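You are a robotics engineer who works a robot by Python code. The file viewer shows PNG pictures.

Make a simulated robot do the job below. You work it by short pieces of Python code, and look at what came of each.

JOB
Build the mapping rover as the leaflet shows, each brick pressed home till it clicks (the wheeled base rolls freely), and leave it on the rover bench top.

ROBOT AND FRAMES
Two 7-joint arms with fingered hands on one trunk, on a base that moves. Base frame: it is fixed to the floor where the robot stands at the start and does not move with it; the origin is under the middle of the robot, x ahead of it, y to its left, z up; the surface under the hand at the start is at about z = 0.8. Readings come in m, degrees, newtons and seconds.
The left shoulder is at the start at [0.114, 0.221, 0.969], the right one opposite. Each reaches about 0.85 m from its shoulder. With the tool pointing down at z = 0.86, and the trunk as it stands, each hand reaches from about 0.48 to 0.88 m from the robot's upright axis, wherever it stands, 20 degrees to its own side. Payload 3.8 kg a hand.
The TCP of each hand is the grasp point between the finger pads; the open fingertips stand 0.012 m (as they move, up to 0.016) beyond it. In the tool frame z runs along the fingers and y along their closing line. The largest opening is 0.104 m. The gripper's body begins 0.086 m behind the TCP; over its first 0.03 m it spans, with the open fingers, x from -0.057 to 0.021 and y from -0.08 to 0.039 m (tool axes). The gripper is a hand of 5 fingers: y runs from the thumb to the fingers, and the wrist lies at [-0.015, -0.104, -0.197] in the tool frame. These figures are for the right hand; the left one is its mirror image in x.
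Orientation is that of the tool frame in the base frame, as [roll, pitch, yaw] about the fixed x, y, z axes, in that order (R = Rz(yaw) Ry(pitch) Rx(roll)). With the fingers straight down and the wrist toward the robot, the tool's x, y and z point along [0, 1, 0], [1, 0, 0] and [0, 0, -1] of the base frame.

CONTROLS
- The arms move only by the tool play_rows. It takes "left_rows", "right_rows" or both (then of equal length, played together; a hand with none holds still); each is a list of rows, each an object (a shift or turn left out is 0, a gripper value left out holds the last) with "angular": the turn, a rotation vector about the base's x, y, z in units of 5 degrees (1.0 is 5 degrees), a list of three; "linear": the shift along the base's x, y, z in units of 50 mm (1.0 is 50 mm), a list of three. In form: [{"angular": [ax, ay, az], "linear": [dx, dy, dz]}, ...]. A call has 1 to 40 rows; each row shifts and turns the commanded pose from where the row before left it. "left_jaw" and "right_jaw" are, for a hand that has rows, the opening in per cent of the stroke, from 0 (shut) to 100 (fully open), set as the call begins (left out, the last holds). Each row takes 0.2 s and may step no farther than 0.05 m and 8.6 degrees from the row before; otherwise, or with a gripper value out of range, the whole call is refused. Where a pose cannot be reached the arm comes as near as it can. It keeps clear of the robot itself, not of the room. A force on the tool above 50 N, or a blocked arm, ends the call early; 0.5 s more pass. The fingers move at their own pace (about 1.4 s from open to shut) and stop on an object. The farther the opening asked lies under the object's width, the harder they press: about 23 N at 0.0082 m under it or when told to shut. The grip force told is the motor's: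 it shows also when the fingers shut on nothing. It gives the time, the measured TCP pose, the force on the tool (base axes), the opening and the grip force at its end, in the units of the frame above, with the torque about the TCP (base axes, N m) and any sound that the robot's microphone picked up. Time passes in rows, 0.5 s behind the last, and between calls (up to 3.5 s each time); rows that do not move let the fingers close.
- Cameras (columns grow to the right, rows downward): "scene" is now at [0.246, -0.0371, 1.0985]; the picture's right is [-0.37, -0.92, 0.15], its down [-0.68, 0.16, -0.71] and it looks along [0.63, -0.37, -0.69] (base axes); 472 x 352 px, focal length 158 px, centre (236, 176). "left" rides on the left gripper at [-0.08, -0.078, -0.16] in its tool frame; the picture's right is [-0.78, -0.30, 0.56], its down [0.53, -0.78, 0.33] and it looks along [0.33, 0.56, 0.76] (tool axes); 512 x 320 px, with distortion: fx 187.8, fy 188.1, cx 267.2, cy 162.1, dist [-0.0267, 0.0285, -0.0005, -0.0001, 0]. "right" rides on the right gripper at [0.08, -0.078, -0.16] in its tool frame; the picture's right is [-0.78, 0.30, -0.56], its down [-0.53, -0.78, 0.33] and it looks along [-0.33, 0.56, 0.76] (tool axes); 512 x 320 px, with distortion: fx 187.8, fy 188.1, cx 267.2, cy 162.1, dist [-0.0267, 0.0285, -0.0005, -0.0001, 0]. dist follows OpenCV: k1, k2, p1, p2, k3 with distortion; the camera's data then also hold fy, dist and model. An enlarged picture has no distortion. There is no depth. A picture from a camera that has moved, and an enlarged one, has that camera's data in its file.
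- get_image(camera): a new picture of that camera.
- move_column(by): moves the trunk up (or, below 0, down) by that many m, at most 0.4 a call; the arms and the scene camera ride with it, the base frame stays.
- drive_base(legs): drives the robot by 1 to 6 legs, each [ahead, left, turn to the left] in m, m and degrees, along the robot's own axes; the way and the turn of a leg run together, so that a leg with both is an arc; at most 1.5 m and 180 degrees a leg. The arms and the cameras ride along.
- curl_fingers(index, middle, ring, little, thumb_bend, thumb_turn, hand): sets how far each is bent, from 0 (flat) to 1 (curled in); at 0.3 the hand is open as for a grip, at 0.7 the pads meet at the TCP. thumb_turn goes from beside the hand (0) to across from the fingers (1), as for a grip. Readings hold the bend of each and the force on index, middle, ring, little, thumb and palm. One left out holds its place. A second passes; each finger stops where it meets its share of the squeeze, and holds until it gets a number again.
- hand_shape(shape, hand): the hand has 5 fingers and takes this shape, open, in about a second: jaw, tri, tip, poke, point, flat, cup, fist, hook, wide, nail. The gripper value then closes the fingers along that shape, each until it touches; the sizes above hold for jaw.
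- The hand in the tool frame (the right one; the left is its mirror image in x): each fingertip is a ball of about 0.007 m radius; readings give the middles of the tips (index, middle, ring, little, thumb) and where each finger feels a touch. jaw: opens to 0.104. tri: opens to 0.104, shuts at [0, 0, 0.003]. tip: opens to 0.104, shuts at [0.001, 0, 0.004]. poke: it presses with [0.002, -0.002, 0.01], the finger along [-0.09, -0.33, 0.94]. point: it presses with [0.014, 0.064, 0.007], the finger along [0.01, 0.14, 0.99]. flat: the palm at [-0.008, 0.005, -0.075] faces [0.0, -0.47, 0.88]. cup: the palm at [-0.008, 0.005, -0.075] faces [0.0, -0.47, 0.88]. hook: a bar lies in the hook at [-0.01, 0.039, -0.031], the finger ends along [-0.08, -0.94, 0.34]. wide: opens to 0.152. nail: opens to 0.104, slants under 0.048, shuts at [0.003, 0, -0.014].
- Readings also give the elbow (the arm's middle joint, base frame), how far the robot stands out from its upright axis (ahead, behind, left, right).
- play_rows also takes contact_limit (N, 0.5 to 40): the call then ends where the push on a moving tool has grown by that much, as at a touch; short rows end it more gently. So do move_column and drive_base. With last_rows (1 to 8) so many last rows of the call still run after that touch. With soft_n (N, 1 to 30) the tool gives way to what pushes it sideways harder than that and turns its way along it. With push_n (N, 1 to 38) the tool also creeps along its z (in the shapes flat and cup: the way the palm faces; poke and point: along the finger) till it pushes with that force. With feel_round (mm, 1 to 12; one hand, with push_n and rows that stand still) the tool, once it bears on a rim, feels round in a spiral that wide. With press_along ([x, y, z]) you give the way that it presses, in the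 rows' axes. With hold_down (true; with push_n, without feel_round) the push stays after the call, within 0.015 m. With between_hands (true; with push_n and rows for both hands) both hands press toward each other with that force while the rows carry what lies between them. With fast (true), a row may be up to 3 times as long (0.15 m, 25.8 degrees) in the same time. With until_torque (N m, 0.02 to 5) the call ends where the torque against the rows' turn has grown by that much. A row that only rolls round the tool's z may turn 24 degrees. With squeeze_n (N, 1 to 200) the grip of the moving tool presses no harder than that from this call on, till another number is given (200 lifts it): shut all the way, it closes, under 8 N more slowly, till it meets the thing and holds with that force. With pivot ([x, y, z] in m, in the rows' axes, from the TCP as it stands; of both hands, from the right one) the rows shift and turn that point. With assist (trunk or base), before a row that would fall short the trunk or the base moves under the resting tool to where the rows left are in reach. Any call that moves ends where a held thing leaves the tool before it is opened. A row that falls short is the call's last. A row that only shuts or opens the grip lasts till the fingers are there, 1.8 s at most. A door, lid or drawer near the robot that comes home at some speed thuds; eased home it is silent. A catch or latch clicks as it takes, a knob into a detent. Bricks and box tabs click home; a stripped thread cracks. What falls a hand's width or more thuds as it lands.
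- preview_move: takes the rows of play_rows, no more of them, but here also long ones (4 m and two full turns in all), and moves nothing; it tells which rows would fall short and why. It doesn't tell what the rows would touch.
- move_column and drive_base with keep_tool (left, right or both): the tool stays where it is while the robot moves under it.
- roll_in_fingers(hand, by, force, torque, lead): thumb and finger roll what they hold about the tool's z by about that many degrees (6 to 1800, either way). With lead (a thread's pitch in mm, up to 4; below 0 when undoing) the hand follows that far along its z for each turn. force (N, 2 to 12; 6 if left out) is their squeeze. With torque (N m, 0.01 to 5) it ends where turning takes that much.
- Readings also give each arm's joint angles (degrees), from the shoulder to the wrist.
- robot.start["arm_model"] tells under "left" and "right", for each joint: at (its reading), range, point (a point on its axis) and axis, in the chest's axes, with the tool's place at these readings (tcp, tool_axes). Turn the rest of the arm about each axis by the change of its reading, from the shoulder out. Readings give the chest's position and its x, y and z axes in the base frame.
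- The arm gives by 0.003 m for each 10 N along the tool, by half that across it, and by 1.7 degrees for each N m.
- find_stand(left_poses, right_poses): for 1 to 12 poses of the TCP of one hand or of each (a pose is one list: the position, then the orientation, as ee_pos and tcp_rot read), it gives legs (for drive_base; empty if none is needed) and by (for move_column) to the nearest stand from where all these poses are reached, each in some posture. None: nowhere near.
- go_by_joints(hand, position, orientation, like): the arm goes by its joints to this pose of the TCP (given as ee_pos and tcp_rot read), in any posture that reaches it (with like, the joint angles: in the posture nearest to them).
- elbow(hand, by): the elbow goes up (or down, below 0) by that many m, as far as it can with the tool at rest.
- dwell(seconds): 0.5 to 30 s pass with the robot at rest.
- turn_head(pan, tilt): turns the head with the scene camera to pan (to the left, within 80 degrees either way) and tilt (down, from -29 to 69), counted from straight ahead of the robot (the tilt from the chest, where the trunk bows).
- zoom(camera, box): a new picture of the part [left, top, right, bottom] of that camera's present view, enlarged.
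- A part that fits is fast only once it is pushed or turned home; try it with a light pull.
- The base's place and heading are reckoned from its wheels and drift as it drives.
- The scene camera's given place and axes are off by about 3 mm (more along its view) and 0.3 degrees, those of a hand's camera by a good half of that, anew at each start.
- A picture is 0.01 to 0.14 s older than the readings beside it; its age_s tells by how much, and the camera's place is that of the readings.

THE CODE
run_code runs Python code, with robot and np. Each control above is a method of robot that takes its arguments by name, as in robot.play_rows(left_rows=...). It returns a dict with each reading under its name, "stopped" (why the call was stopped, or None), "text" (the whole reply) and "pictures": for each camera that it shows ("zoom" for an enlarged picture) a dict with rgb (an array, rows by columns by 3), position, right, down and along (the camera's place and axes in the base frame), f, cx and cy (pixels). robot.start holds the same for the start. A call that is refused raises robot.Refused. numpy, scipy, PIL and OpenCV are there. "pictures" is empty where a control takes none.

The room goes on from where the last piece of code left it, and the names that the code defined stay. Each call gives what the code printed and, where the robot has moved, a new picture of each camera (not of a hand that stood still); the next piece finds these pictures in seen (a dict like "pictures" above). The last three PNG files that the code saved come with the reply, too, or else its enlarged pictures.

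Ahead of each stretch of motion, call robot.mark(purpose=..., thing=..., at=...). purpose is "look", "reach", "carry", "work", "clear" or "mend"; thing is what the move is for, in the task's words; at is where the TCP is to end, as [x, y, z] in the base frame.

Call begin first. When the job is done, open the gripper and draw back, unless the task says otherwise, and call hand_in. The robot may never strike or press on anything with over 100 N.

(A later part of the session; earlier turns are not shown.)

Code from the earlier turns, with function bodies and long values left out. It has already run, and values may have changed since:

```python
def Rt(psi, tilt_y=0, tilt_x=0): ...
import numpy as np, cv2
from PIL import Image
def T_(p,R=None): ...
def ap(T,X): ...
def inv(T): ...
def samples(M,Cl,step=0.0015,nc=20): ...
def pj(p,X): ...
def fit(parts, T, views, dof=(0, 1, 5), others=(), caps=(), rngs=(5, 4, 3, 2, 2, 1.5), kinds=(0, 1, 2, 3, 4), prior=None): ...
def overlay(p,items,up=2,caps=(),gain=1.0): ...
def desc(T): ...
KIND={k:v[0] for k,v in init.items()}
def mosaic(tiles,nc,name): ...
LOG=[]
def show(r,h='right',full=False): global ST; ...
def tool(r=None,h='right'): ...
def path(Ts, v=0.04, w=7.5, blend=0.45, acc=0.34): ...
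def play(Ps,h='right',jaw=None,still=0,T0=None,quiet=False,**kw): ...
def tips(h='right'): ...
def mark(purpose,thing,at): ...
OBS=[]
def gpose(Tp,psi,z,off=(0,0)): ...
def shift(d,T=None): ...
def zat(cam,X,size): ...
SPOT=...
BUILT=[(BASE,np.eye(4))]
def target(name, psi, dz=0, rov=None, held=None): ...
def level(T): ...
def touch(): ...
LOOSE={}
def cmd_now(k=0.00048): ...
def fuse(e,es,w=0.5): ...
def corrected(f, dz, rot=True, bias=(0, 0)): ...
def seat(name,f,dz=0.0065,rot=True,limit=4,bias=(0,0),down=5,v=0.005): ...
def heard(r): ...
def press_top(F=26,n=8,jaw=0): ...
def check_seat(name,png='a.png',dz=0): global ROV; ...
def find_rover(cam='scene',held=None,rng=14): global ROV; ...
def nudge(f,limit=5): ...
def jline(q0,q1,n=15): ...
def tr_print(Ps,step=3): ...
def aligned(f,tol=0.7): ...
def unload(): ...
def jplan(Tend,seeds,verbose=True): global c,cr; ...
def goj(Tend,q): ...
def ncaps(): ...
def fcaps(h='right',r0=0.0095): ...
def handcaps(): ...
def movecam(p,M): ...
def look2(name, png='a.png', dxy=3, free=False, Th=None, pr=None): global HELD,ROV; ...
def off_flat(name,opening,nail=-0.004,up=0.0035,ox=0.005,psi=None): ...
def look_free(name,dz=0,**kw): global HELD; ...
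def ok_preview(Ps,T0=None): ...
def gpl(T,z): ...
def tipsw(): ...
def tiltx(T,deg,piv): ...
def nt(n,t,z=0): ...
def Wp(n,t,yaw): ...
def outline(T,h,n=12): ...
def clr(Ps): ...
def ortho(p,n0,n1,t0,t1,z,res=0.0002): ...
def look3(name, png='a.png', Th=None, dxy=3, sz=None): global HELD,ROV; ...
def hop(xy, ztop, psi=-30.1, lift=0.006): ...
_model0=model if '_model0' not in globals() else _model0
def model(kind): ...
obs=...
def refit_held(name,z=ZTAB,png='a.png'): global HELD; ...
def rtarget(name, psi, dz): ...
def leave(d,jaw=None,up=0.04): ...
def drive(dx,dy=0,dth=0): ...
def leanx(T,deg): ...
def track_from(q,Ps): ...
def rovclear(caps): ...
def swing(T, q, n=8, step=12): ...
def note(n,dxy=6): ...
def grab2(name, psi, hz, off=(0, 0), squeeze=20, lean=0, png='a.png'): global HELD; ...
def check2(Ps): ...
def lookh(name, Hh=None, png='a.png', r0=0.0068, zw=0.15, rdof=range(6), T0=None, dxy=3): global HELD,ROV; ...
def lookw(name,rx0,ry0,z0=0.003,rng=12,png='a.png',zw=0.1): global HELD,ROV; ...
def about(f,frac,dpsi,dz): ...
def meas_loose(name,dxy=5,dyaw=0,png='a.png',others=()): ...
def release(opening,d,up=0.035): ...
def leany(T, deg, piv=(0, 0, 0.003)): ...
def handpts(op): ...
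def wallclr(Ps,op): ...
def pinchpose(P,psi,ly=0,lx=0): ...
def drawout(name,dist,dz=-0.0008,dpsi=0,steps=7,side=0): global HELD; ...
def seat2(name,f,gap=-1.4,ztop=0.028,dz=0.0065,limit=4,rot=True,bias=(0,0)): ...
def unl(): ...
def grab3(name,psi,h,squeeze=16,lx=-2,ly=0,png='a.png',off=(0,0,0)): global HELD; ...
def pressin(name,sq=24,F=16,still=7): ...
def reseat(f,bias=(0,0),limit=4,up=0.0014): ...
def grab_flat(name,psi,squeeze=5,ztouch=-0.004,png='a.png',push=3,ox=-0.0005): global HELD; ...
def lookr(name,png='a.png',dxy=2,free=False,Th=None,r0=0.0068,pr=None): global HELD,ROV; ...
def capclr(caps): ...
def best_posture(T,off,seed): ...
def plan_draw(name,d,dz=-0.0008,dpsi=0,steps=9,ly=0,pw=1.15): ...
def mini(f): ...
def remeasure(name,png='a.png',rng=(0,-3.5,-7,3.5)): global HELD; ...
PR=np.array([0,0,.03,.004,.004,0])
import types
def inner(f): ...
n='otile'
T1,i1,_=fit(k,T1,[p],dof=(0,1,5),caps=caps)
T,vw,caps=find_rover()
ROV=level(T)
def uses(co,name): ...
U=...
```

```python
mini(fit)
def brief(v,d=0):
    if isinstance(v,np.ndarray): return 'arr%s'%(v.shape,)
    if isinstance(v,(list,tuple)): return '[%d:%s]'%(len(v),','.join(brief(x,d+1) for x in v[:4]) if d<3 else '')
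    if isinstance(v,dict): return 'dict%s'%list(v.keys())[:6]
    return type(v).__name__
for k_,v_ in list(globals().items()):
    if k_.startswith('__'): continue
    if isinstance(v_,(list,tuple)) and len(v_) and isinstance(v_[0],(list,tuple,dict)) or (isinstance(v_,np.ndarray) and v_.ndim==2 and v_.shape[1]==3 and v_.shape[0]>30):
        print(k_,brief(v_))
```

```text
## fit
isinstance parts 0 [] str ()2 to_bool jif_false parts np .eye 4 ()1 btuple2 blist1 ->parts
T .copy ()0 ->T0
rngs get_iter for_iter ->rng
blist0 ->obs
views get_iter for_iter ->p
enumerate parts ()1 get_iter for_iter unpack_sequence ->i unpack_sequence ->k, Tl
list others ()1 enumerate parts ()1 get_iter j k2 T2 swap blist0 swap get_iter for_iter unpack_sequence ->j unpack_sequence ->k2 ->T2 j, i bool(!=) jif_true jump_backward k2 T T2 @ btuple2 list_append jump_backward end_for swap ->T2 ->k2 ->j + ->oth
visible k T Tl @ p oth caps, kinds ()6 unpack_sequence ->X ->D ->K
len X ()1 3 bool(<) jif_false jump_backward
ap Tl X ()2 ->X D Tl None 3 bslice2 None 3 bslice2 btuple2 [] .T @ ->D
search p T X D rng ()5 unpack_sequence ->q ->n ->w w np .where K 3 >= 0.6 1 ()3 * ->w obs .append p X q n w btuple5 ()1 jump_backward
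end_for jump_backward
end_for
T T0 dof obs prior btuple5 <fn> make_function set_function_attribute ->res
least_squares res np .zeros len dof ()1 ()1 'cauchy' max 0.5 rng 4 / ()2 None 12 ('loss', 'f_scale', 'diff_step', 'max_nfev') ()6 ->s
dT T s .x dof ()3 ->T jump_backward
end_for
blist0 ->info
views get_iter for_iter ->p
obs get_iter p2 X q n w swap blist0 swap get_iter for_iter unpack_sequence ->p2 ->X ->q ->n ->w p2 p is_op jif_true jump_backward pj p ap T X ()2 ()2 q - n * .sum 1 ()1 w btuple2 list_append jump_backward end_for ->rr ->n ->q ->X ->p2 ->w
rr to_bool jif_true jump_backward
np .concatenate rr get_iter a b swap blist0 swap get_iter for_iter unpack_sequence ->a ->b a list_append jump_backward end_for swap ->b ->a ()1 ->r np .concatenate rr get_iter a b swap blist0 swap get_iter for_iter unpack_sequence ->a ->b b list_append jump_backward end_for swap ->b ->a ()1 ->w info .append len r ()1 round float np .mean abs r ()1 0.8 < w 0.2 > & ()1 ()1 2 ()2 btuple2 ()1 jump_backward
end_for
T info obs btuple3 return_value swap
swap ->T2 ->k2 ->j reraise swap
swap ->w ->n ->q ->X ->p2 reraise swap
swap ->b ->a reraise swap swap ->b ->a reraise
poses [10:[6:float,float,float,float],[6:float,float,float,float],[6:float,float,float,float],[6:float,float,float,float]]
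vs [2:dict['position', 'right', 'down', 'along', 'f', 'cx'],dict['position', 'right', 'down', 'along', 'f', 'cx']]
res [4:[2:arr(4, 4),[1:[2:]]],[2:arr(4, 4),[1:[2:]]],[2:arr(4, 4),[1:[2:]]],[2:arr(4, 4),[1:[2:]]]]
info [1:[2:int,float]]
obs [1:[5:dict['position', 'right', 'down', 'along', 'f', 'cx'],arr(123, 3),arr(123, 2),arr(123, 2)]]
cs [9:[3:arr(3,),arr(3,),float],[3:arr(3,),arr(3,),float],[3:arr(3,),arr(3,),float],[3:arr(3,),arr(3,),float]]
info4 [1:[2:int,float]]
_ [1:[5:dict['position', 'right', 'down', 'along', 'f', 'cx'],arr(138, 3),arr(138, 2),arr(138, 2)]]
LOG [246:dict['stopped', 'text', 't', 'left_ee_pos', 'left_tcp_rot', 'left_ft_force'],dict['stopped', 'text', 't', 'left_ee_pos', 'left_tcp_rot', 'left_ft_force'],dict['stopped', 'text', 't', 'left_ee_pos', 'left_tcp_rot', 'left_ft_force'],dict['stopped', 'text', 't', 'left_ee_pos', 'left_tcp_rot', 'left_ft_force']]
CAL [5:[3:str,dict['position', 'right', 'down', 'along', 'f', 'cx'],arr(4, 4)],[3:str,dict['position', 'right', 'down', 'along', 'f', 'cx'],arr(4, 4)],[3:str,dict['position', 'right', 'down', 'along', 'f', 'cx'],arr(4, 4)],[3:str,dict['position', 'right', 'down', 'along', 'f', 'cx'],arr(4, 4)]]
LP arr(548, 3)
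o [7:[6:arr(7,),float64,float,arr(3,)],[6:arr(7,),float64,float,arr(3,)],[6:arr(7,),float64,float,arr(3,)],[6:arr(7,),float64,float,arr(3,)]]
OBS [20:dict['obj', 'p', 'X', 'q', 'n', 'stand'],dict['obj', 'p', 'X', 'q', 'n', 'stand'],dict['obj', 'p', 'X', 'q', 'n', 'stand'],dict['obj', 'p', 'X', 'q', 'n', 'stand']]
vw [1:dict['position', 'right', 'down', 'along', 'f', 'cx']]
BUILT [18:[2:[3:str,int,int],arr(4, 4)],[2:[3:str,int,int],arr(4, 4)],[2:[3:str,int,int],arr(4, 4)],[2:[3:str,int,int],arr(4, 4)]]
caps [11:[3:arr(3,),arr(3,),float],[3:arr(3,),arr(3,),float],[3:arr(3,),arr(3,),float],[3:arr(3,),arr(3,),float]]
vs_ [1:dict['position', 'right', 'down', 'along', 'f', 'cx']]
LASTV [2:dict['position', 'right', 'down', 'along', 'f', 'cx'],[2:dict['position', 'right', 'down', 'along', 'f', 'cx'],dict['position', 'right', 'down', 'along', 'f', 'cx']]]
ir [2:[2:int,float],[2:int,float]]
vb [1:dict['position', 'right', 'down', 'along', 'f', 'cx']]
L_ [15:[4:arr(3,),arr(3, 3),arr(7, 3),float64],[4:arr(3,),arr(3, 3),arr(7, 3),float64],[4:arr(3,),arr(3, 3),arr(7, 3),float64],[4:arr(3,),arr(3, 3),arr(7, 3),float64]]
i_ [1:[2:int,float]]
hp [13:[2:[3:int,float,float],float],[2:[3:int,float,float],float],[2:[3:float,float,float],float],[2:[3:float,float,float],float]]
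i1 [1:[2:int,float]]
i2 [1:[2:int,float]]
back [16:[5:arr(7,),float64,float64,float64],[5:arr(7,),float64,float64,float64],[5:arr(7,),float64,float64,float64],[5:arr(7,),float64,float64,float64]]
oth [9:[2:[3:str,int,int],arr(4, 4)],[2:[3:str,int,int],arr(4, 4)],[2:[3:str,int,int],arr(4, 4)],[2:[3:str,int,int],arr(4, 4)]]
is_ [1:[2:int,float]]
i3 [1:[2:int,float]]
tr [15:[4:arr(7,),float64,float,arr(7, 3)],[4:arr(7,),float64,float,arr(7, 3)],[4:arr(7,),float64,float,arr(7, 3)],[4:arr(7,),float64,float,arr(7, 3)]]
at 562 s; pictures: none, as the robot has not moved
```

```python
def summ(X):
    return 'z',np.unique(np.round(X[:,2],5))[:30].tolist() if len(np.unique(np.round(X[:,2],5)))<14 else [ (float(a),int(b)) for a,b in zip(*np.unique(np.round(X[:,2],5),return_counts=True)) if b>=6],'xmax',np.round(np.abs(X[:,0]).max(),5),'ymax',np.round(np.abs(X[:,1]).max(),5)
print(summ(_[0][1])); print(summ(obs[0][1]))
for o_ in OBS: print(o_['obj'],summ(o_['X']))
for o_ in OBS:
    if o_['obj'] in('orange','greyA','blue'):
        X_=o_['X']; X_=X_[X_[:,2]>0.0193]
        print(np.unique(np.round(np.hypot(np.abs(X_[:,0])-0.008,np.abs(X_[:,1])-0.008),5))); break
print(np.unique(np.round(np.hypot(obs[0][1][:,0],obs[0][1][:,1]),5))[:10])
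```

```text
('z', [0.0, 0.0008, 0.0024, 0.004, 0.0056, 0.0064], 'xmax', np.float64(0.0158), 'ymax', np.float64(0.0158))
('z', [(0.0, 22), (0.0192, 44), (0.0235, 40)], 'xmax', np.float64(0.0078), 'ymax', np.float64(0.0078))
rover0 ('z', [-0.0102, -0.00935, -0.00425, 0.0, 0.00105, 0.00255, 0.0043], 'xmax', np.float64(0.0638), 'ymax', np.float64(0.0318))
rover0 ('z', [-0.0102, -0.00935, 0.0, 0.00105, 0.00255, 0.0043], 'xmax', np.float64(0.0638), 'ymax', np.float64(0.0318))
rover0 ('z', [-0.0102, -0.00765, 0.0, 0.00105, 0.00255, 0.0043], 'xmax', np.float64(0.0638), 'ymax', np.float64(0.0318))
rover0 ('z', [-0.0102, -0.00765, 0.0, 0.00105, 0.00255, 0.0043], 'xmax', np.float64(0.0638), 'ymax', np.float64(0.0318))
rover0 ('z', [-0.0102, -0.00425, 0.0, 0.00105, 0.00255, 0.0043], 'xmax', np.float64(0.0638), 'ymax', np.float64(0.0318))
rover0 ('z', [-0.00595, 0.0, 0.00105, 0.00255, 0.0043], 'xmax', np.float64(0.0638), 'ymax', np.float64(0.0318))
greyA ('z', [0.014], 'xmax', np.float64(0.0), 'ymax', np.float64(0.0))
whiteB ('z', [0.014], 'xmax', np.float64(0.0), 'ymax', np.float64(0.0))
black22 ('z', [0.0, 0.0008, 0.004, 0.0072, 0.0104, 0.0136, 0.0168, 0.0192, 0.02025, 0.02175, 0.0235], 'xmax', np.float64(0.0158), 'ymax', np.float64(0.0158))
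greyA ('z', [(0.0, 32), (0.0192, 102), (0.0235, 157)], 'xmax', np.float64(0.0158), 'ymax', np.float64(0.0158))
whiteB ('z', [0.0192, 0.02025, 0.02175, 0.0235], 'xmax', np.float64(0.02865), 'ymax', np.float64(0.0158))
whiteA ('z', [(0.0, 63), (0.0192, 75), (0.0235, 140)], 'xmax', np.float64(0.0318), 'ymax', np.float64(0.0158))
whiteA ('z', [(0.0, 23), (0.0192, 63), (0.02025, 6), (0.02175, 6), (0.0235, 122)], 'xmax', np.float64(0.0318), 'ymax', np.float64(0.0158))
black22 ('z', [(0.0, 39), (0.0192, 101), (0.0235, 133)], 'xmax', np.float64(0.0158), 'ymax', np.float64(0.0158))
slope ('z', [(0.0, 32), (0.0192, 54), (0.0235, 68)], 'xmax', np.float64(0.0158), 'ymax', np.float64(0.0318))
slope ('z', [0.014], 'xmax', np.float64(0.0), 'ymax', np.float64(0.0))
orange ('z', [(0.0, 22), (0.0192, 58), (0.0235, 70)], 'xmax', np.float64(0.0158), 'ymax', np.float64(0.0158))
orange ('z', [0.014], 'xmax', np.float64(0.0), 'ymax', np.float64(0.0))
blue ('z', [0.0, 0.0008, 0.004, 0.0072, 0.0104, 0.0136, 0.0168, 0.0192, 0.02025, 0.02175, 0.0235], 'xmax', np.float64(0.0158), 'ymax', np.float64(0.0158))
blue ('z', [0.014], 'xmax', np.float64(0.0), 'ymax', np.float64(0.0))
[]
[0.0029 0.0046 0.0078]
at 562 s; pictures: none, as the robot has not moved
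```

```python
for o_ in OBS:
    if o_['obj']=='slope' and len(o_['X'])>50:
        X_=o_['X']; print(np.unique(np.round(X_[X_[:,0]>0.0157][:,2],5),return_counts=True))
G=dict(P=0.016,gap=0.0004,HB=0.0192,HP=0.0064,deck=0.0102,hs=0.0043,ro=0.0046,ri=0.0029,lip=0.0034,rr=0.0078)
mini(lookr)
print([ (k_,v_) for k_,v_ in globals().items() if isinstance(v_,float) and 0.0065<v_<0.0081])
```

```text
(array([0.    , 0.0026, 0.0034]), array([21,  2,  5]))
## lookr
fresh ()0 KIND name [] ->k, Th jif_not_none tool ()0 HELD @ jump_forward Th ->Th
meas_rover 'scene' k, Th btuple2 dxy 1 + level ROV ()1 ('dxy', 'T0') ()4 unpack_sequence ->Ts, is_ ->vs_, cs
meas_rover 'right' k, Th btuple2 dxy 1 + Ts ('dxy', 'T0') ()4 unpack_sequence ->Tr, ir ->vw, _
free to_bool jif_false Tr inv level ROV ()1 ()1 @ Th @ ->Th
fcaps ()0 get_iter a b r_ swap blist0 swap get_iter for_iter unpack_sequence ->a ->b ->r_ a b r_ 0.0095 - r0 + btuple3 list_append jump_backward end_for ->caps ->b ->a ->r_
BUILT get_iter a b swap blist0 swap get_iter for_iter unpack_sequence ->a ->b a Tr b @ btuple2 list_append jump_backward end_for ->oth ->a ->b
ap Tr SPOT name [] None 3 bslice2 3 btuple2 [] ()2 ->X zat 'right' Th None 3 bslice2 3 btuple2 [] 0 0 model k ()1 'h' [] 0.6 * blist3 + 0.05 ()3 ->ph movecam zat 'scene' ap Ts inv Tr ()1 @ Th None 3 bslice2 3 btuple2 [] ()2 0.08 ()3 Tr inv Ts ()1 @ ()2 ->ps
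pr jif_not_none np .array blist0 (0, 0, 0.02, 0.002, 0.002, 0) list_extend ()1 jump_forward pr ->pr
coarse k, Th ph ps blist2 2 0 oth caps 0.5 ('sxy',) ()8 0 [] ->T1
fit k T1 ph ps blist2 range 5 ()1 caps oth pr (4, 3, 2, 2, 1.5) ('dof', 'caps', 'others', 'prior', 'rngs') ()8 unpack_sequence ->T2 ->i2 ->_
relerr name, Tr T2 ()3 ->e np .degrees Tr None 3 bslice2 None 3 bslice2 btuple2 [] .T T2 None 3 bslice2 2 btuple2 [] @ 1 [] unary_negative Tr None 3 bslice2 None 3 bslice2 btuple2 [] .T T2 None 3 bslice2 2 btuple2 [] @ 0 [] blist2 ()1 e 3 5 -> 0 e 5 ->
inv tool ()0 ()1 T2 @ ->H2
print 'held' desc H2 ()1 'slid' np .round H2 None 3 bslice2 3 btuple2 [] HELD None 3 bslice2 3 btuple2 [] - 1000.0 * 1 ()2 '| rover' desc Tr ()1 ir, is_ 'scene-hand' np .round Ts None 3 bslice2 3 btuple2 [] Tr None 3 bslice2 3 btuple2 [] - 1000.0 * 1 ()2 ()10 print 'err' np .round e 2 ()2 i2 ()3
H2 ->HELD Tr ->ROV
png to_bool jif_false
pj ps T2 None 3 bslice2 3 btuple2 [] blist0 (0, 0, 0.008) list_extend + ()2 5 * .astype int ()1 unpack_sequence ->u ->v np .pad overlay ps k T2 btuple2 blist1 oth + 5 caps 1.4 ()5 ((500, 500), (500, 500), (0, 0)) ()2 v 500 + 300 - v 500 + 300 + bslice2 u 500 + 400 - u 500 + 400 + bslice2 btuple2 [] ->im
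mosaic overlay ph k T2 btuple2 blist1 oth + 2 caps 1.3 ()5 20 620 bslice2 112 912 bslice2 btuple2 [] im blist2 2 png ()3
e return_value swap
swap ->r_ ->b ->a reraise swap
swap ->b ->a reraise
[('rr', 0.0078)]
at 562 s; pictures: none, as the robot has not moved
```

```python
T,vw,caps=find_rover()
Ty=T@SPOT['yel2']; ky=KIND['yel2']
pz=zat('scene',Ty[:3,3]+[0,0,0.01],0.06)
oth=[(a,T@b) for a,b in BUILT if not np.allclose(b,SPOT['yel2'])]
for rr_ in (0.0070,0.0072,0.0074,0.0075,0.0076,0.0077,0.0078,0.0080):
    G['rr']=rr_
    T1,i1,ob=fit(ky,Ty,[pz],dof=(0,1),caps=caps,others=oth)
    p_,X_,q_,n_,w_=ob[0]; e_=((pj(p_,ap(T1,X_))-q_)*n_).sum(1); m_=(np.hypot(X_[:,0],X_[:,1])>0.006)&(w_>0.2)
    print(rr_,i1,np.round((T1-Ty)[:2,3]*1e3,2),round(float(np.median(np.abs(e_[m_]))),2))
G['rr']=0.0076
Image.fromarray(overlay(pz,[(ky,Ty)],3,caps,1.3)).save('a.png')
```

```text
rover scene [0.4401 -0.3480 0.8306] rpy[-0.09 0.08 -120.20] [(2995, 0.81)] moved [-0.  -0.1  1.1]
0.007 [(129, 0.67)] [-0.28  0.27] 0.85
0.0072 [(129, 0.81)] [-0.22  0.27] 0.49
0.0074 [(128, 0.9)] [-0.26  0.29] 0.44
0.0075 [(128, 0.86)] [-0.28  0.28] 0.34
0.0076 [(129, 0.86)] [-0.31  0.28] 0.35
0.0077 [(129, 0.91)] [-0.33  0.27] 0.42
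0.0078 [(129, 0.86)] [-0.36  0.25] 0.48
0.008 [(129, 0.75)] [-0.34  0.23] 0.51
at 566 s; pictures: a.png
```

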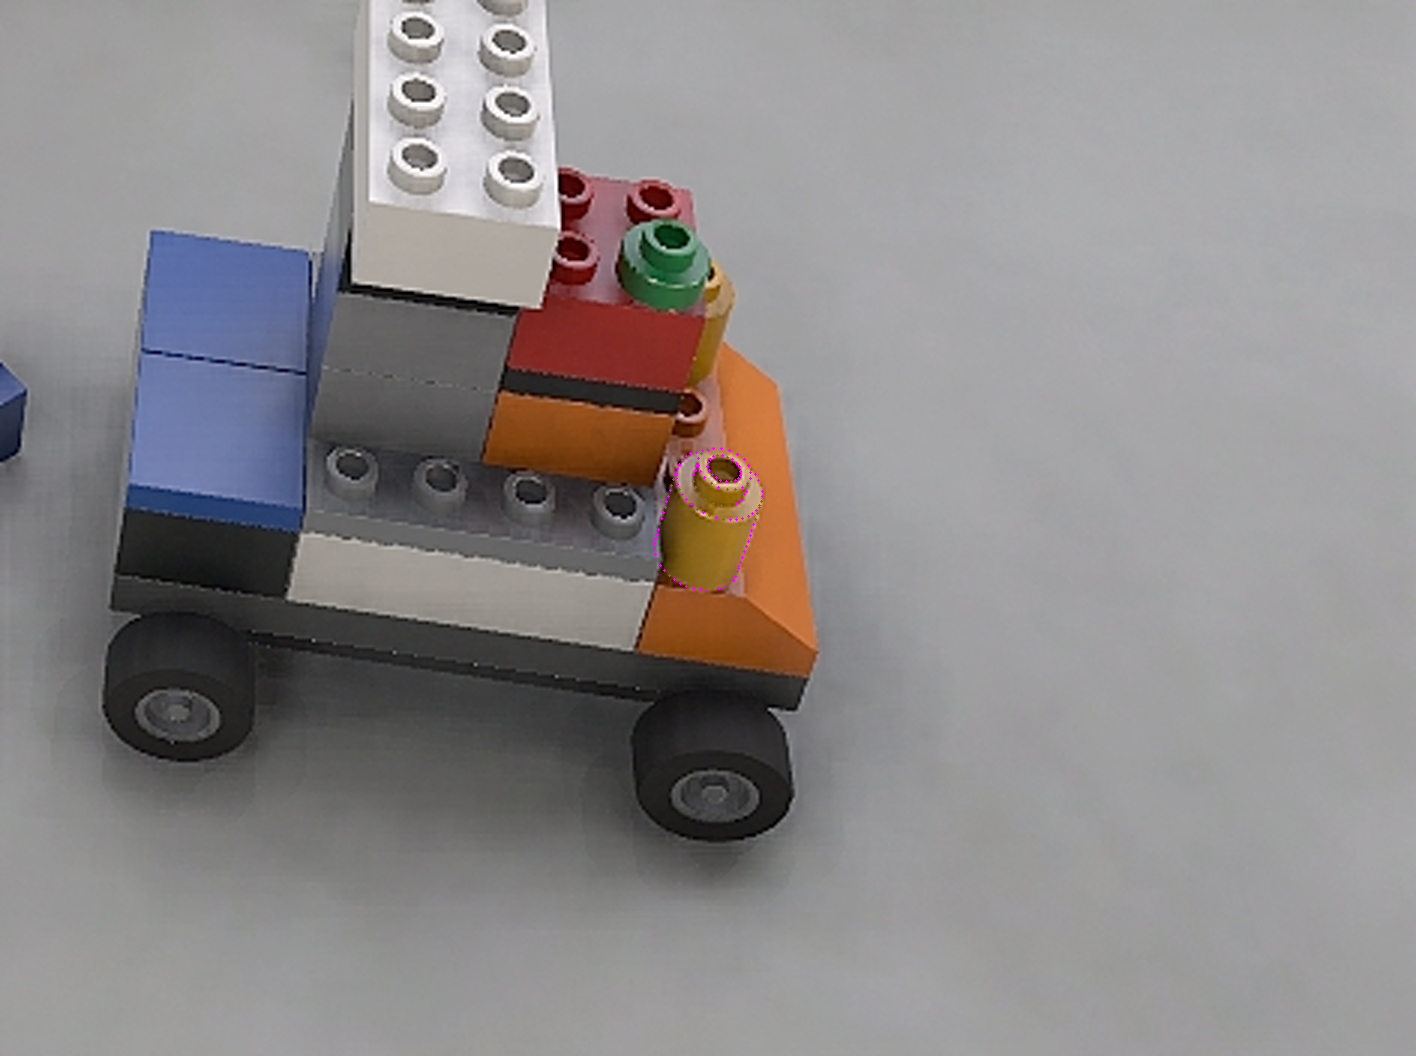

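```python
G['rr']=0.00755
ROV=level(T); ROV[2,3]=0.8295
Pa=gpose(LOOSE[n],-13.5,0.8185,(-0.0005,0))
mark('reach','orange 2x2 tile',Pa[:3,3]-[0,0,0.022])
r=play(path([tool(),Pa],v=0.007,acc=0.5),jaw=41)
print(tips()[[0,4]])
grab_flat(n,-13.5)
```

```text
t 567.1 pos [0.2363, -0.6956, 0.8194] rot [-179.7, 0.0, 76.4] F [-0.5, 0.3, -0.5] open 0.0427 grip 0.2 [0.0, 0.1, 0.0, 0.0, 0.0, 0.0] stopped None ["right joints allow a turn about the tool's z of: [10.0, -150.0]"]
[[ 0.001   0.0275 -0.0133]
 [ 0.0011 -0.0297 -0.0142]]
t 569.5 pos [0.2356, -0.696, 0.7935] rot [179.7, 0.2, 76.3] F [0.4, 0.4, 0.7] open 0.0436 grip 0.1 [0.6, 0.0, 0.0, 0.0, 0.0, 0.1] stopped stopped in row 9 (right hand): the force on the tool changed by as much as was asked; the commanded pose now lies on the row's line, as far along as the tool got ["right joints allow a turn about the tool's z of: [10.0, -150.0]", "stopped in row 9 (right hand): the force on the tool changed by as much as was asked; the commanded pose now lies on the row's line, as far along as the tool got"]
touch z rel table -0.0045
t 571.7 pos [0.2354, -0.6957, 0.7939] rot [179.7, 0.3, 76.3] F [-1.3, -0.6, 3.9] open 0.0269 grip 4.9 [6.5, 0.0, 0.1, 0.0, 7.7, 0.0] stopped None ["right joints allow a turn about the tool's z of: [10.0, -150.0]"]
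['right_mean force: [-1.33, -0.18, 3.92]', 'right_torque: [0.02, 0.03, 0.02]', 'right_touch: [[0.0009, 0.015, -0.0108], -, -, -, [0.0005, -0.0163, -0.0094]]']
[[ 0.0026  0.0199 -0.0143]
 [ 0.0029 -0.0218 -0.0151]]
fit [0.2354 -0.6949 0.7969] rpy[0.00 0.00 -13.27] [(81, 0.99)]
in tool [0.0008 -0.0002 -0.0030] rpy[-179.70 -0.30 89.57]
at 572 s; pictures: scene, right, a.png
```

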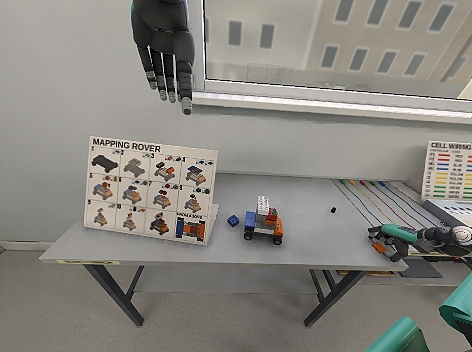

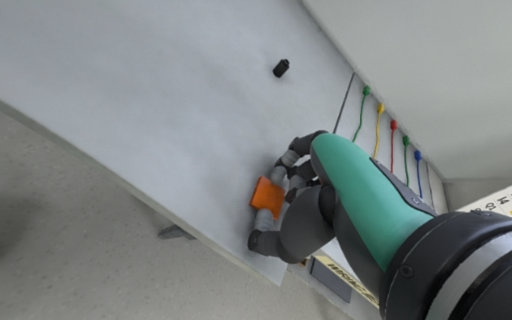

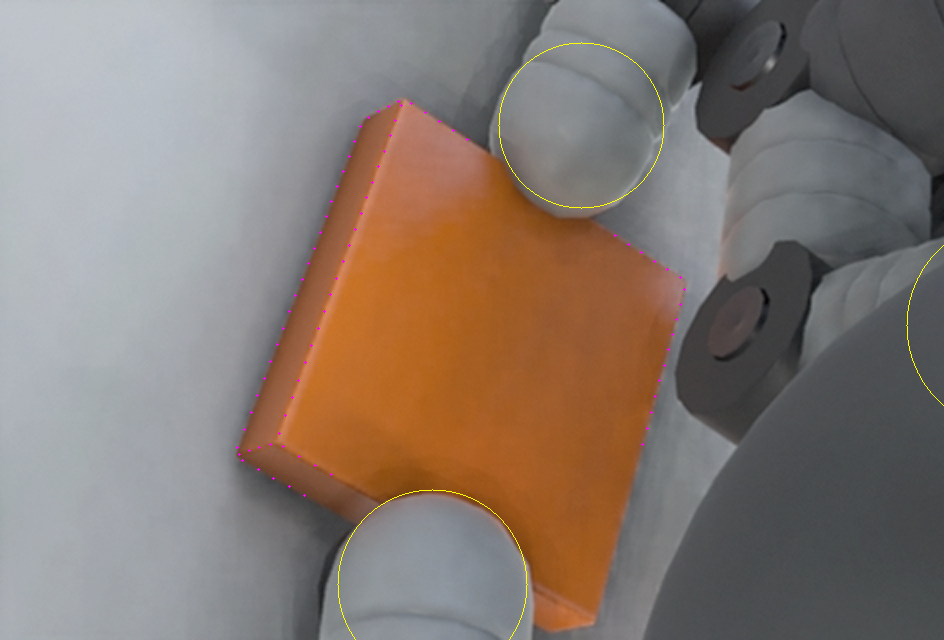

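```python
T0=cmd_now()
Tg=target(n,59.8,0.018); print(desc(Tg))
L=[shift([0,0,0.008*i],T0) for i in (0.5,1.4,2.4)]
Pb=path([L[-1],shift([0,0,0.075],T0),T_([0.375,-0.47,0.975],Rt(30)),shift([0,0,0.025],Tg),Tg],v=0.03,w=6.5,blend=0.42,acc=0.3)
Ps=L+Pb
good=ok_preview(Ps,T0); check2(Ps)
if good:
    mark('carry','orange 2x2 tile',Tg[:3,3])
    r=play(Ps,T0=T0); touch()
```

```text
[0.4489 -0.3344 0.9469] rpy[179.70 0.30 149.36]
rows 23 leaflet 0.122 wall 0.314 elbow z>=1.12 joint margin 12 ik err 0.0000 end q [ 92.  85. -77. 114. 111. -63. -35.]
arm over rover 0.159 elbow end [ 0.11 -0.56  1.12]
t 576.8 pos [0.4495, -0.3331, 0.9472] rot [180.0, 0.1, 149.3] F [0.3, -0.6, 0.2] open 0.0257 grip 5.0 [4.9, 0.0, 0.1, 0.0, 5.1, 0.1] stopped None ["right joints allow a turn about the tool's z of: [180.0, -150.0]"]
['right_torque: [0.01, 0.01, 0.01]', 'right_touch: [[0.0004, 0.0148, -0.0092], -, -, -, [-0.0011, -0.0164, -0.0075]]']
at 577 s; pictures: scene, right
```

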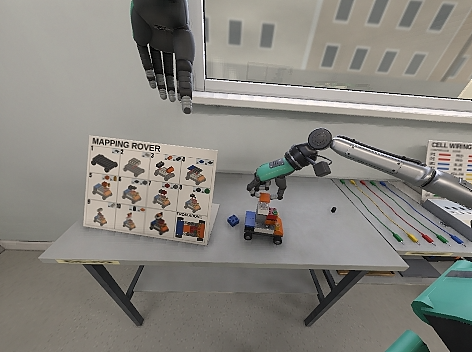

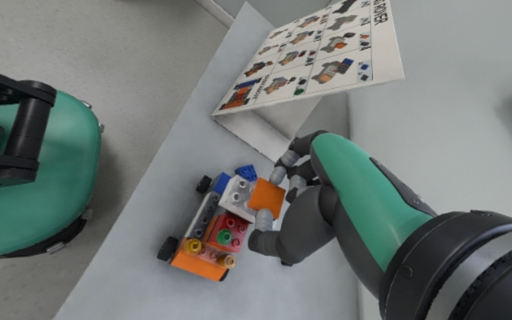

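```python
res,p,caps=remeasure(n,rng=(0,5,10,-5,-10))
best=max(res,key=lambda a:a[1][0][1]); HELD=inv(tool())@best[0]; print(desc(HELD))
f=look2(n,pr=PR)
```

```text
0 [-0.0028 0.0032 0.0030] rpy[171.99 -2.75 90.88] [(82, 0.51)]
5 [-0.0025 0.0011 0.0022] rpy[177.72 1.65 88.46] [(81, 0.51)]
10 [0.0002 -0.0003 -0.0016] rpy[170.83 0.38 89.19] [(83, 0.83)]
-5 [0.0002 -0.0003 -0.0016] rpy[170.83 0.38 89.19] [(83, 0.83)]
-10 [0.0002 -0.0003 -0.0016] rpy[170.84 0.38 89.20] [(83, 0.83)]
[0.0002 -0.0003 -0.0016] rpy[170.83 0.38 89.19]
held [0.0004 -0.0006 -0.0022] rpy[170.54 -1.08 89.73] slid [ 0.2 -0.3 -0.6] | rover [0.4394 -0.3474 0.8298] rpy[-0.17 -0.19 -120.21] [(1151, 0.69), (1756, 0.75), (2026, 0.76)] [(2716, 0.77)] scene-hand [ 0.6 -0.4  0.9]
err hand [-0.92  1.13 16.43  9.72  0.56  0.29] [(83, 0.86)] 
err both [-0.49  0.74 17.27  9.73 -0.91 -0.15] [(82, 0.82), (95, 0.77)]
at 577 s; pictures: a.png
```

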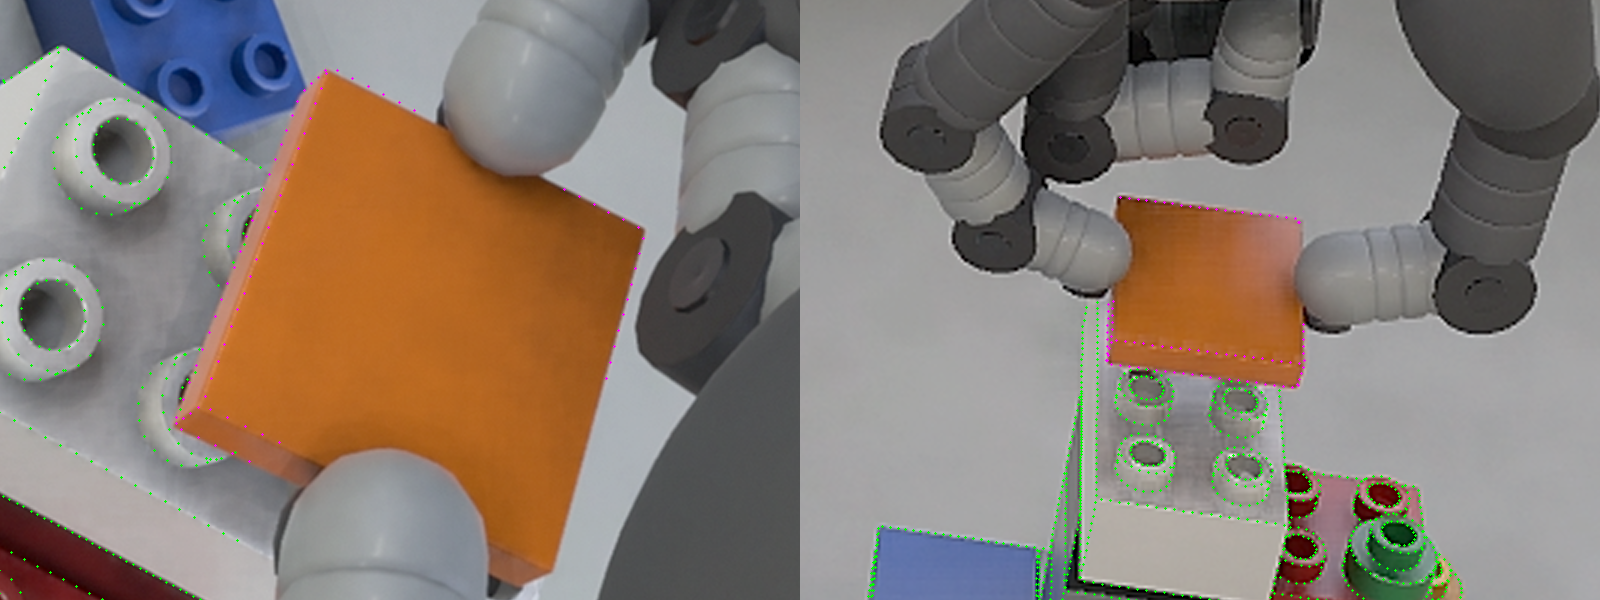

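```python
f=np.array([-0.55,0.8,17.1,9.7,-0.5,0.0])
Hc=corrected(f,0.0075,[0.88,1,1],(0,0)); print(desc(Hc))
mark('carry','orange 2x2 tile',Hc[:3,3]-[0,0,0.004])
r=play(path([tool(),Hc],v=0.004,w=2.5,acc=0.5))
f=look2(n,pr=PR)
```

```text
[0.4482 -0.3330 0.9376] rpy[179.57 -8.44 149.30]
t 578.1 pos [0.4489, -0.3341, 0.9378] rot [179.4, -8.4, 149.8] F [0.2, 0.0, 0.0] open 0.0256 grip 5.0 [5.0, 0.0, 0.1, 0.1, 5.0, 0.0] stopped None ["right joints allow a turn about the tool's z of: [200.0, -140.0]"]
held [0.0002 -0.0007 -0.0021] rpy[169.56 -0.65 88.81] slid [-0.2 -0.1  0.1] | rover [0.4393 -0.3478 0.8307] rpy[-0.14 -0.09 -120.16] [(1027, 0.73), (1624, 0.75), (1724, 0.72)] [(2629, 0.78)] scene-hand [0.7 0.  0.1]
err hand [-0.04  1.27  6.49  1.8   0.7   1.11] [(81, 0.89)] 
err both [0.18 1.19 6.86 2.19 0.24 1.13] [(81, 0.89), (91, 0.82)]
at 578 s; pictures: scene, right, a.png
```

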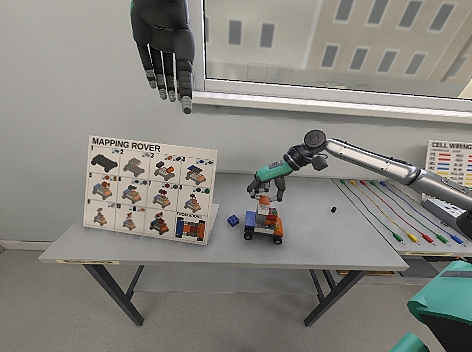

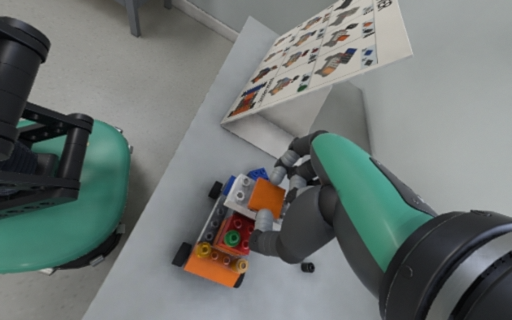

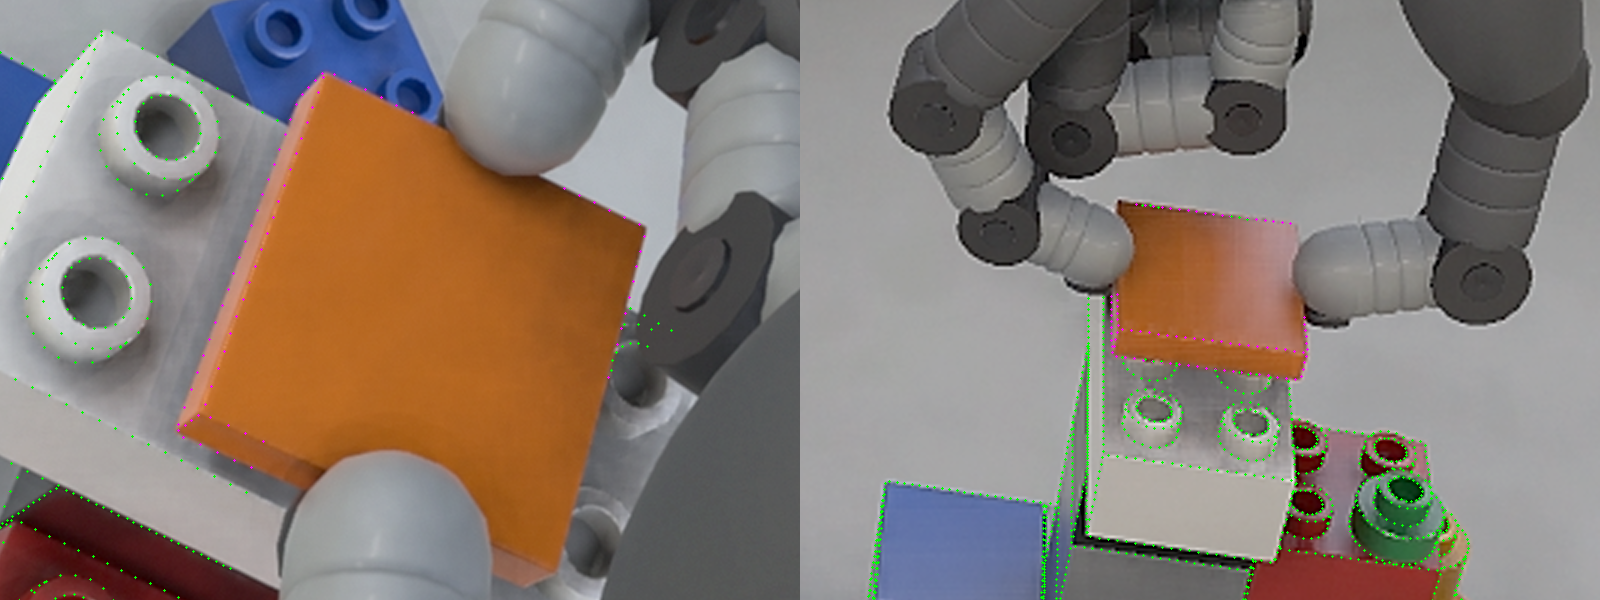

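```python
r=seat(n,f,dz=0.0062,rot=[0.6,1,0.8],limit=3,down=4,v=0.003)
f=look2(n,pr=PR)
```

```text
t 579.9 pos [0.4474, -0.334, 0.9328] rot [179.7, -9.4, 148.8] F [0.2, 0.0, 0.9] open 0.0256 grip 5.0 [5.3, 0.0, 0.0, 0.1, 5.4, 0.0] stopped stopped in row 6 (right hand): the force on the tool changed by as much as was asked; the commanded pose now lies on the row's line, as far along as the tool got ["right joints allow a turn about the tool's z of: [200.0, -140.0]", "stopped in row 6 (right hand): the force on the tool changed by as much as was asked; the commanded pose now lies on the row's line, as far along as the tool got"]
['right_torque: [-0.03, 0.03, 0.04]', 'right_touch: [[-0.0003, 0.0147, -0.0092], -, -, -, [-0.0005, -0.0166, -0.0077]]']
held [0.0003 -0.0006 -0.0020] rpy[172.30 0.05 88.80] slid [0.  0.1 0.1] | rover [0.4386 -0.3487 0.8293] rpy[-0.14 -0.23 -120.09] [(1002, 0.72), (1537, 0.74), (1689, 0.71)] [(2682, 0.77)] scene-hand [1.1 0.3 1.3]
err hand [-0.03 -0.03  3.25 -1.98  0.5  -0.  ] [(81, 0.89)] 
err both [-0.07  0.04  3.16 -1.54  0.77  0.03] [(81, 0.89), (91, 0.9)]
at 580 s; pictures: scene, right, a.png
```

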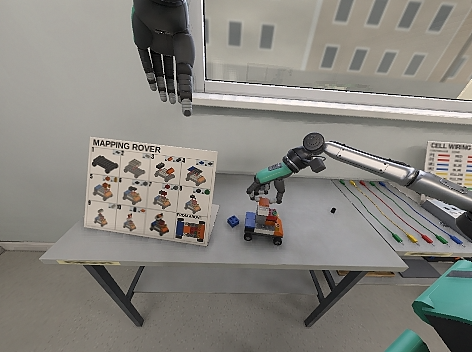

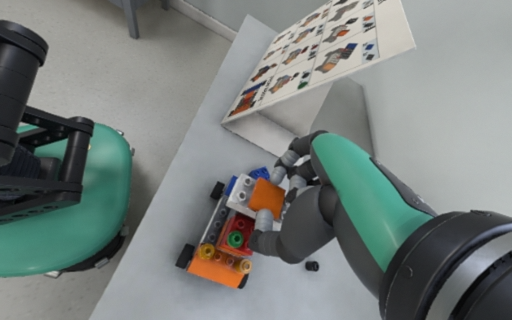

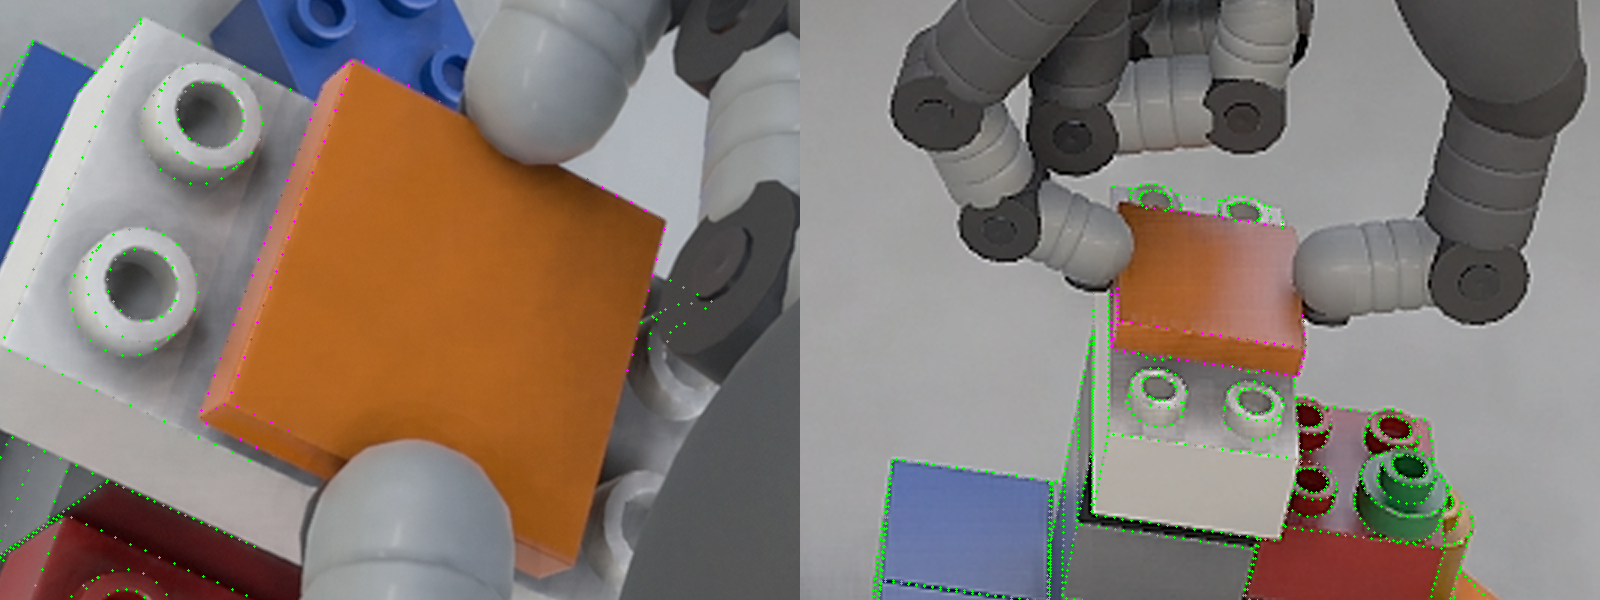

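```python
mark('work','orange 2x2 tile',tool()[:3,3]-[0,0,0.003])
ok=pressin(n,sq=14,F=15)
f=look2(n,pr=PR)
```

```text
t 581.8 pos [0.4474, -0.3322, 0.9271] rot [179.6, -9.5, 148.6] F [-0.4, 0.1, 11.1] open 0.027 grip 14.2 [17.1, 0.0, 0.0, 0.0, 21.4, 0.1] stopped None ["right joints allow a turn about the tool's z of: [200.0, -140.0]"]
['right_mean force: [0.24, 0.0, 9.57]', 'right_torque: [-0.14, 0.05, -0.04]', 'right_touch: [[0.0029, 0.0153, -0.0136], -, -, -, [-0.001, -0.0157, -0.0101]]']
no click
held [0.0006 0.0004 -0.0058] rpy[171.78 0.52 88.59] slid [ 0.3  1.  -3.8] | rover [0.4391 -0.3461 0.8305] rpy[-0.21 -0.17 -120.17] [(1166, 0.64), (1523, 0.76), (1874, 0.65)] [(2859, 0.73)] scene-hand [ 1.5 -0.8  0.1]
err hand [-0.26  0.05  0.07 -1.86  1.87 -0.02] [(78, 0.88)] 
err both [-0.19  0.15  0.07 -1.07  1.31  0.03] [(77, 0.88), (85, 0.87)]
at 582 s; pictures: scene, right, a.png
```

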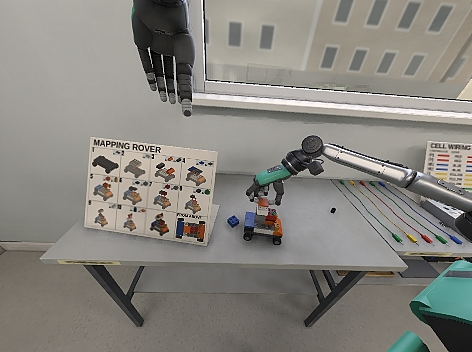

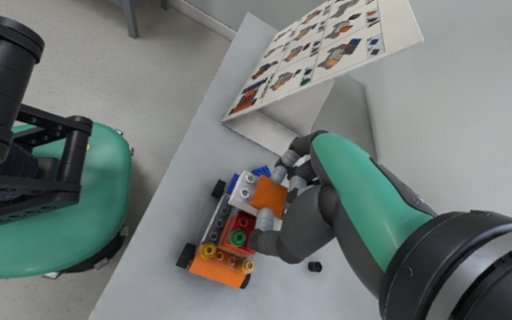

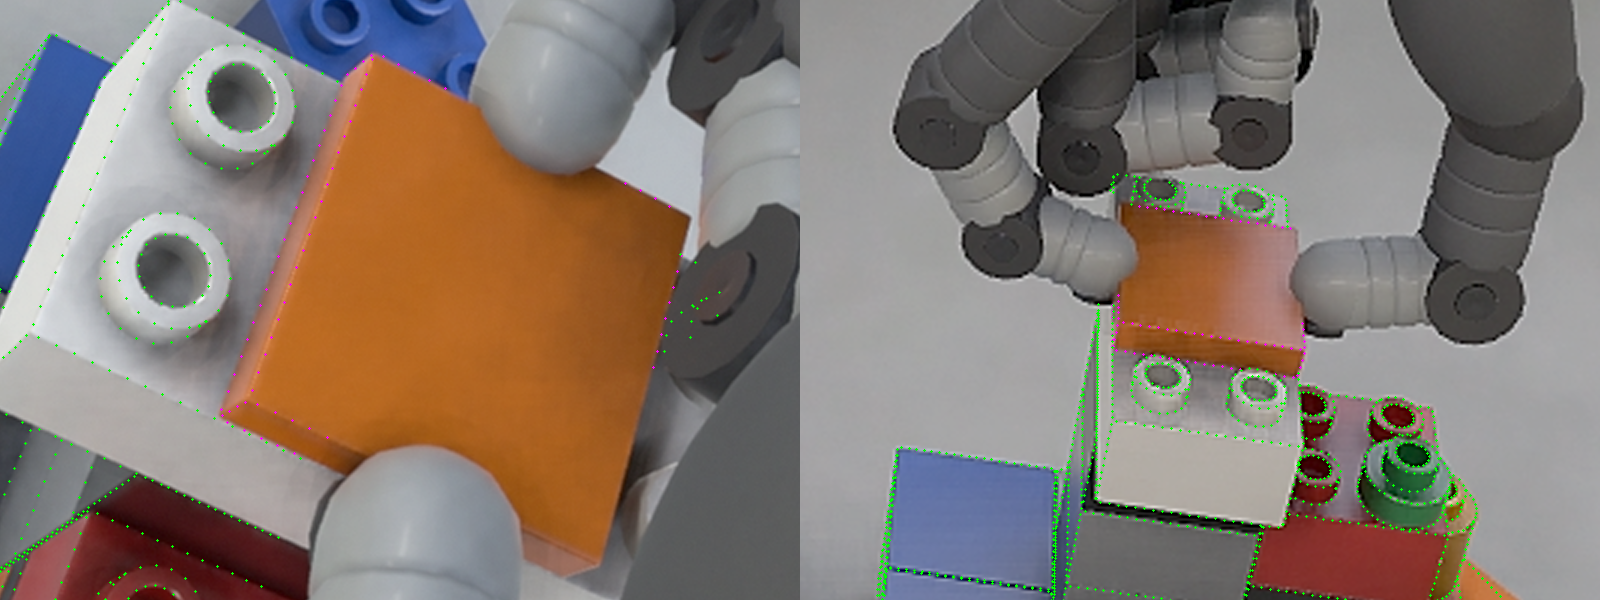

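```python
ok=pressin(n,sq=14,F=16,still=5)
f=look2(n,pr=PR)
print([l['text'].split('\n')[-1] for l in LOG[-2:]])
```

```text
t 583.0 pos [0.4466, -0.3325, 0.9257] rot [179.5, -9.4, 148.6] F [-0.2, 0.7, 15.9] open 0.0281 grip 13.7 [19.7, 0.0, 0.1, 0.1, 24.4, 0.0] stopped None ["right joints allow a turn about the tool's z of: [200.0, -140.0]"]
['right_mean force: [-0.43, 0.44, 14.43]', 'right_torque: [-0.2, 0.07, -0.04]', 'right_touch: [[0.0022, 0.0161, -0.0139], -, -, -, [-0.0006, -0.0158, -0.0095]]']
no click
held [0.0007 0.0007 -0.0063] rpy[171.88 0.62 88.52] slid [ 0.1  0.4 -0.6] | rover [0.4385 -0.3460 0.8296] rpy[-0.22 -0.12 -120.16] [(1010, 0.73), (1543, 0.77), (1700, 0.72)] [(2732, 0.76)] scene-hand [ 2.2 -0.4  1.1]
err hand [-0.34  0.07 -0.02 -1.97  2.15  0.04] [(75, 0.87)] 
err both [-0.19  0.15  0.11 -1.05  1.46  0.05] [(75, 0.83), (86, 0.8)]
['head pan, tilt: [-23.6, 24.1]', 'head pan, tilt: [-23.6, 24.1]']
at 583 s; pictures: scene, a.png
```

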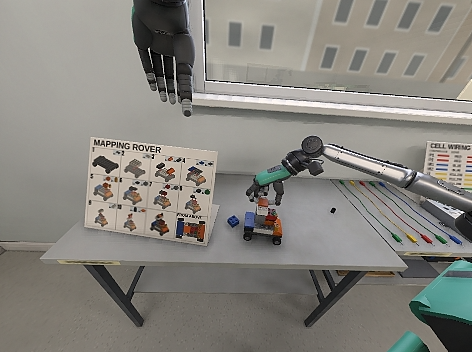

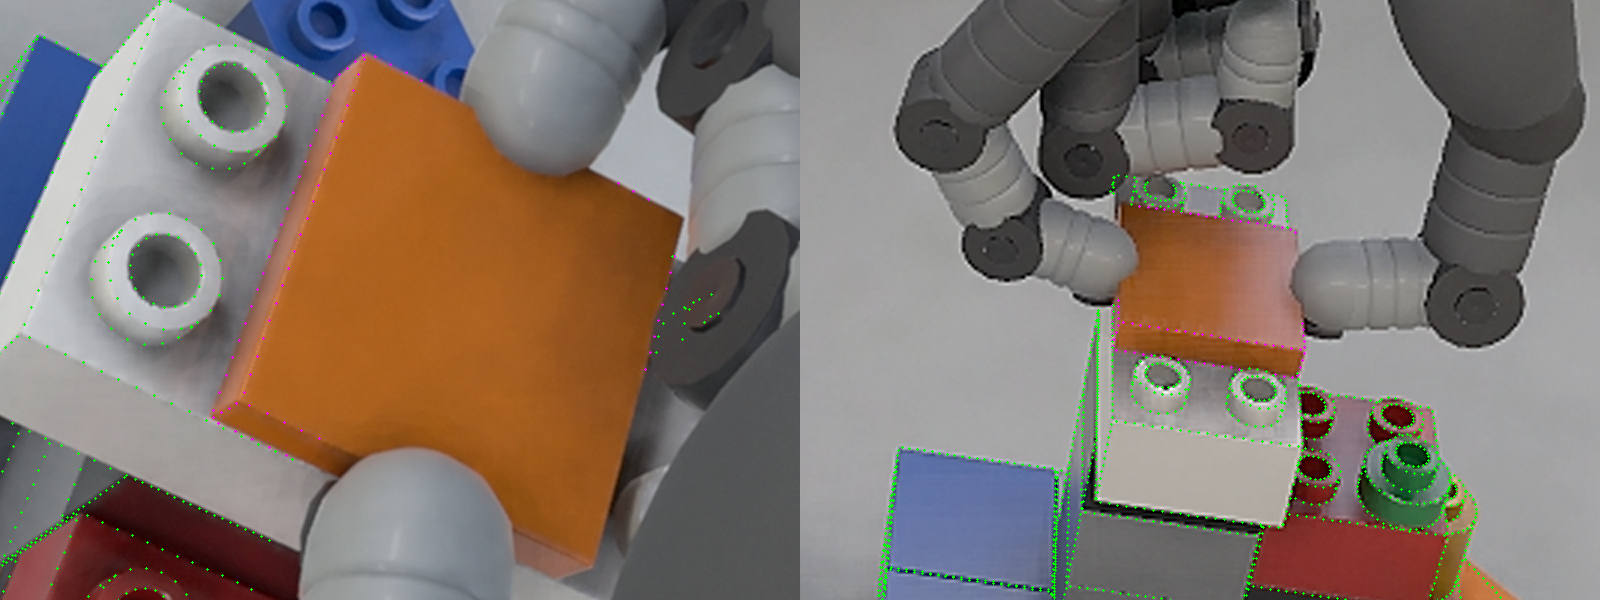

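```python
print([('heard' in l['text']) for l in LOG[-5:]])
X_=ap(ROV,SPOT[n][:3,3]+[0,-0.01,0.002])
a_=zat('scene',X_,0.05)['rgb']; b_=zat('right',ap(ROV,SPOT[n][:3,3]+[0,-0.012,0.002]),0.05)['rgb']
def g_(im,s): return np.array(Image.fromarray(np.clip(im.astype(float)*1.3,0,255).astype(np.uint8)).resize((int(im.shape[1]*s),int(im.shape[0]*s)),Image.LANCZOS))
mosaic([g_(a_,2)[:640,:900],g_(b_,2)[:640,:900]],2,'a.png')
print(tips()[[0,4]],ST['right_bend'])
```

```text
[False, False, False, False, False]
[[ 0.0035  0.0204 -0.0153]
 [ 0.0024 -0.0216 -0.0168]] [0.71, 1.0, 1.0, 1.0, 0.5, 1.0]
at 583 s; pictures: a.png
```

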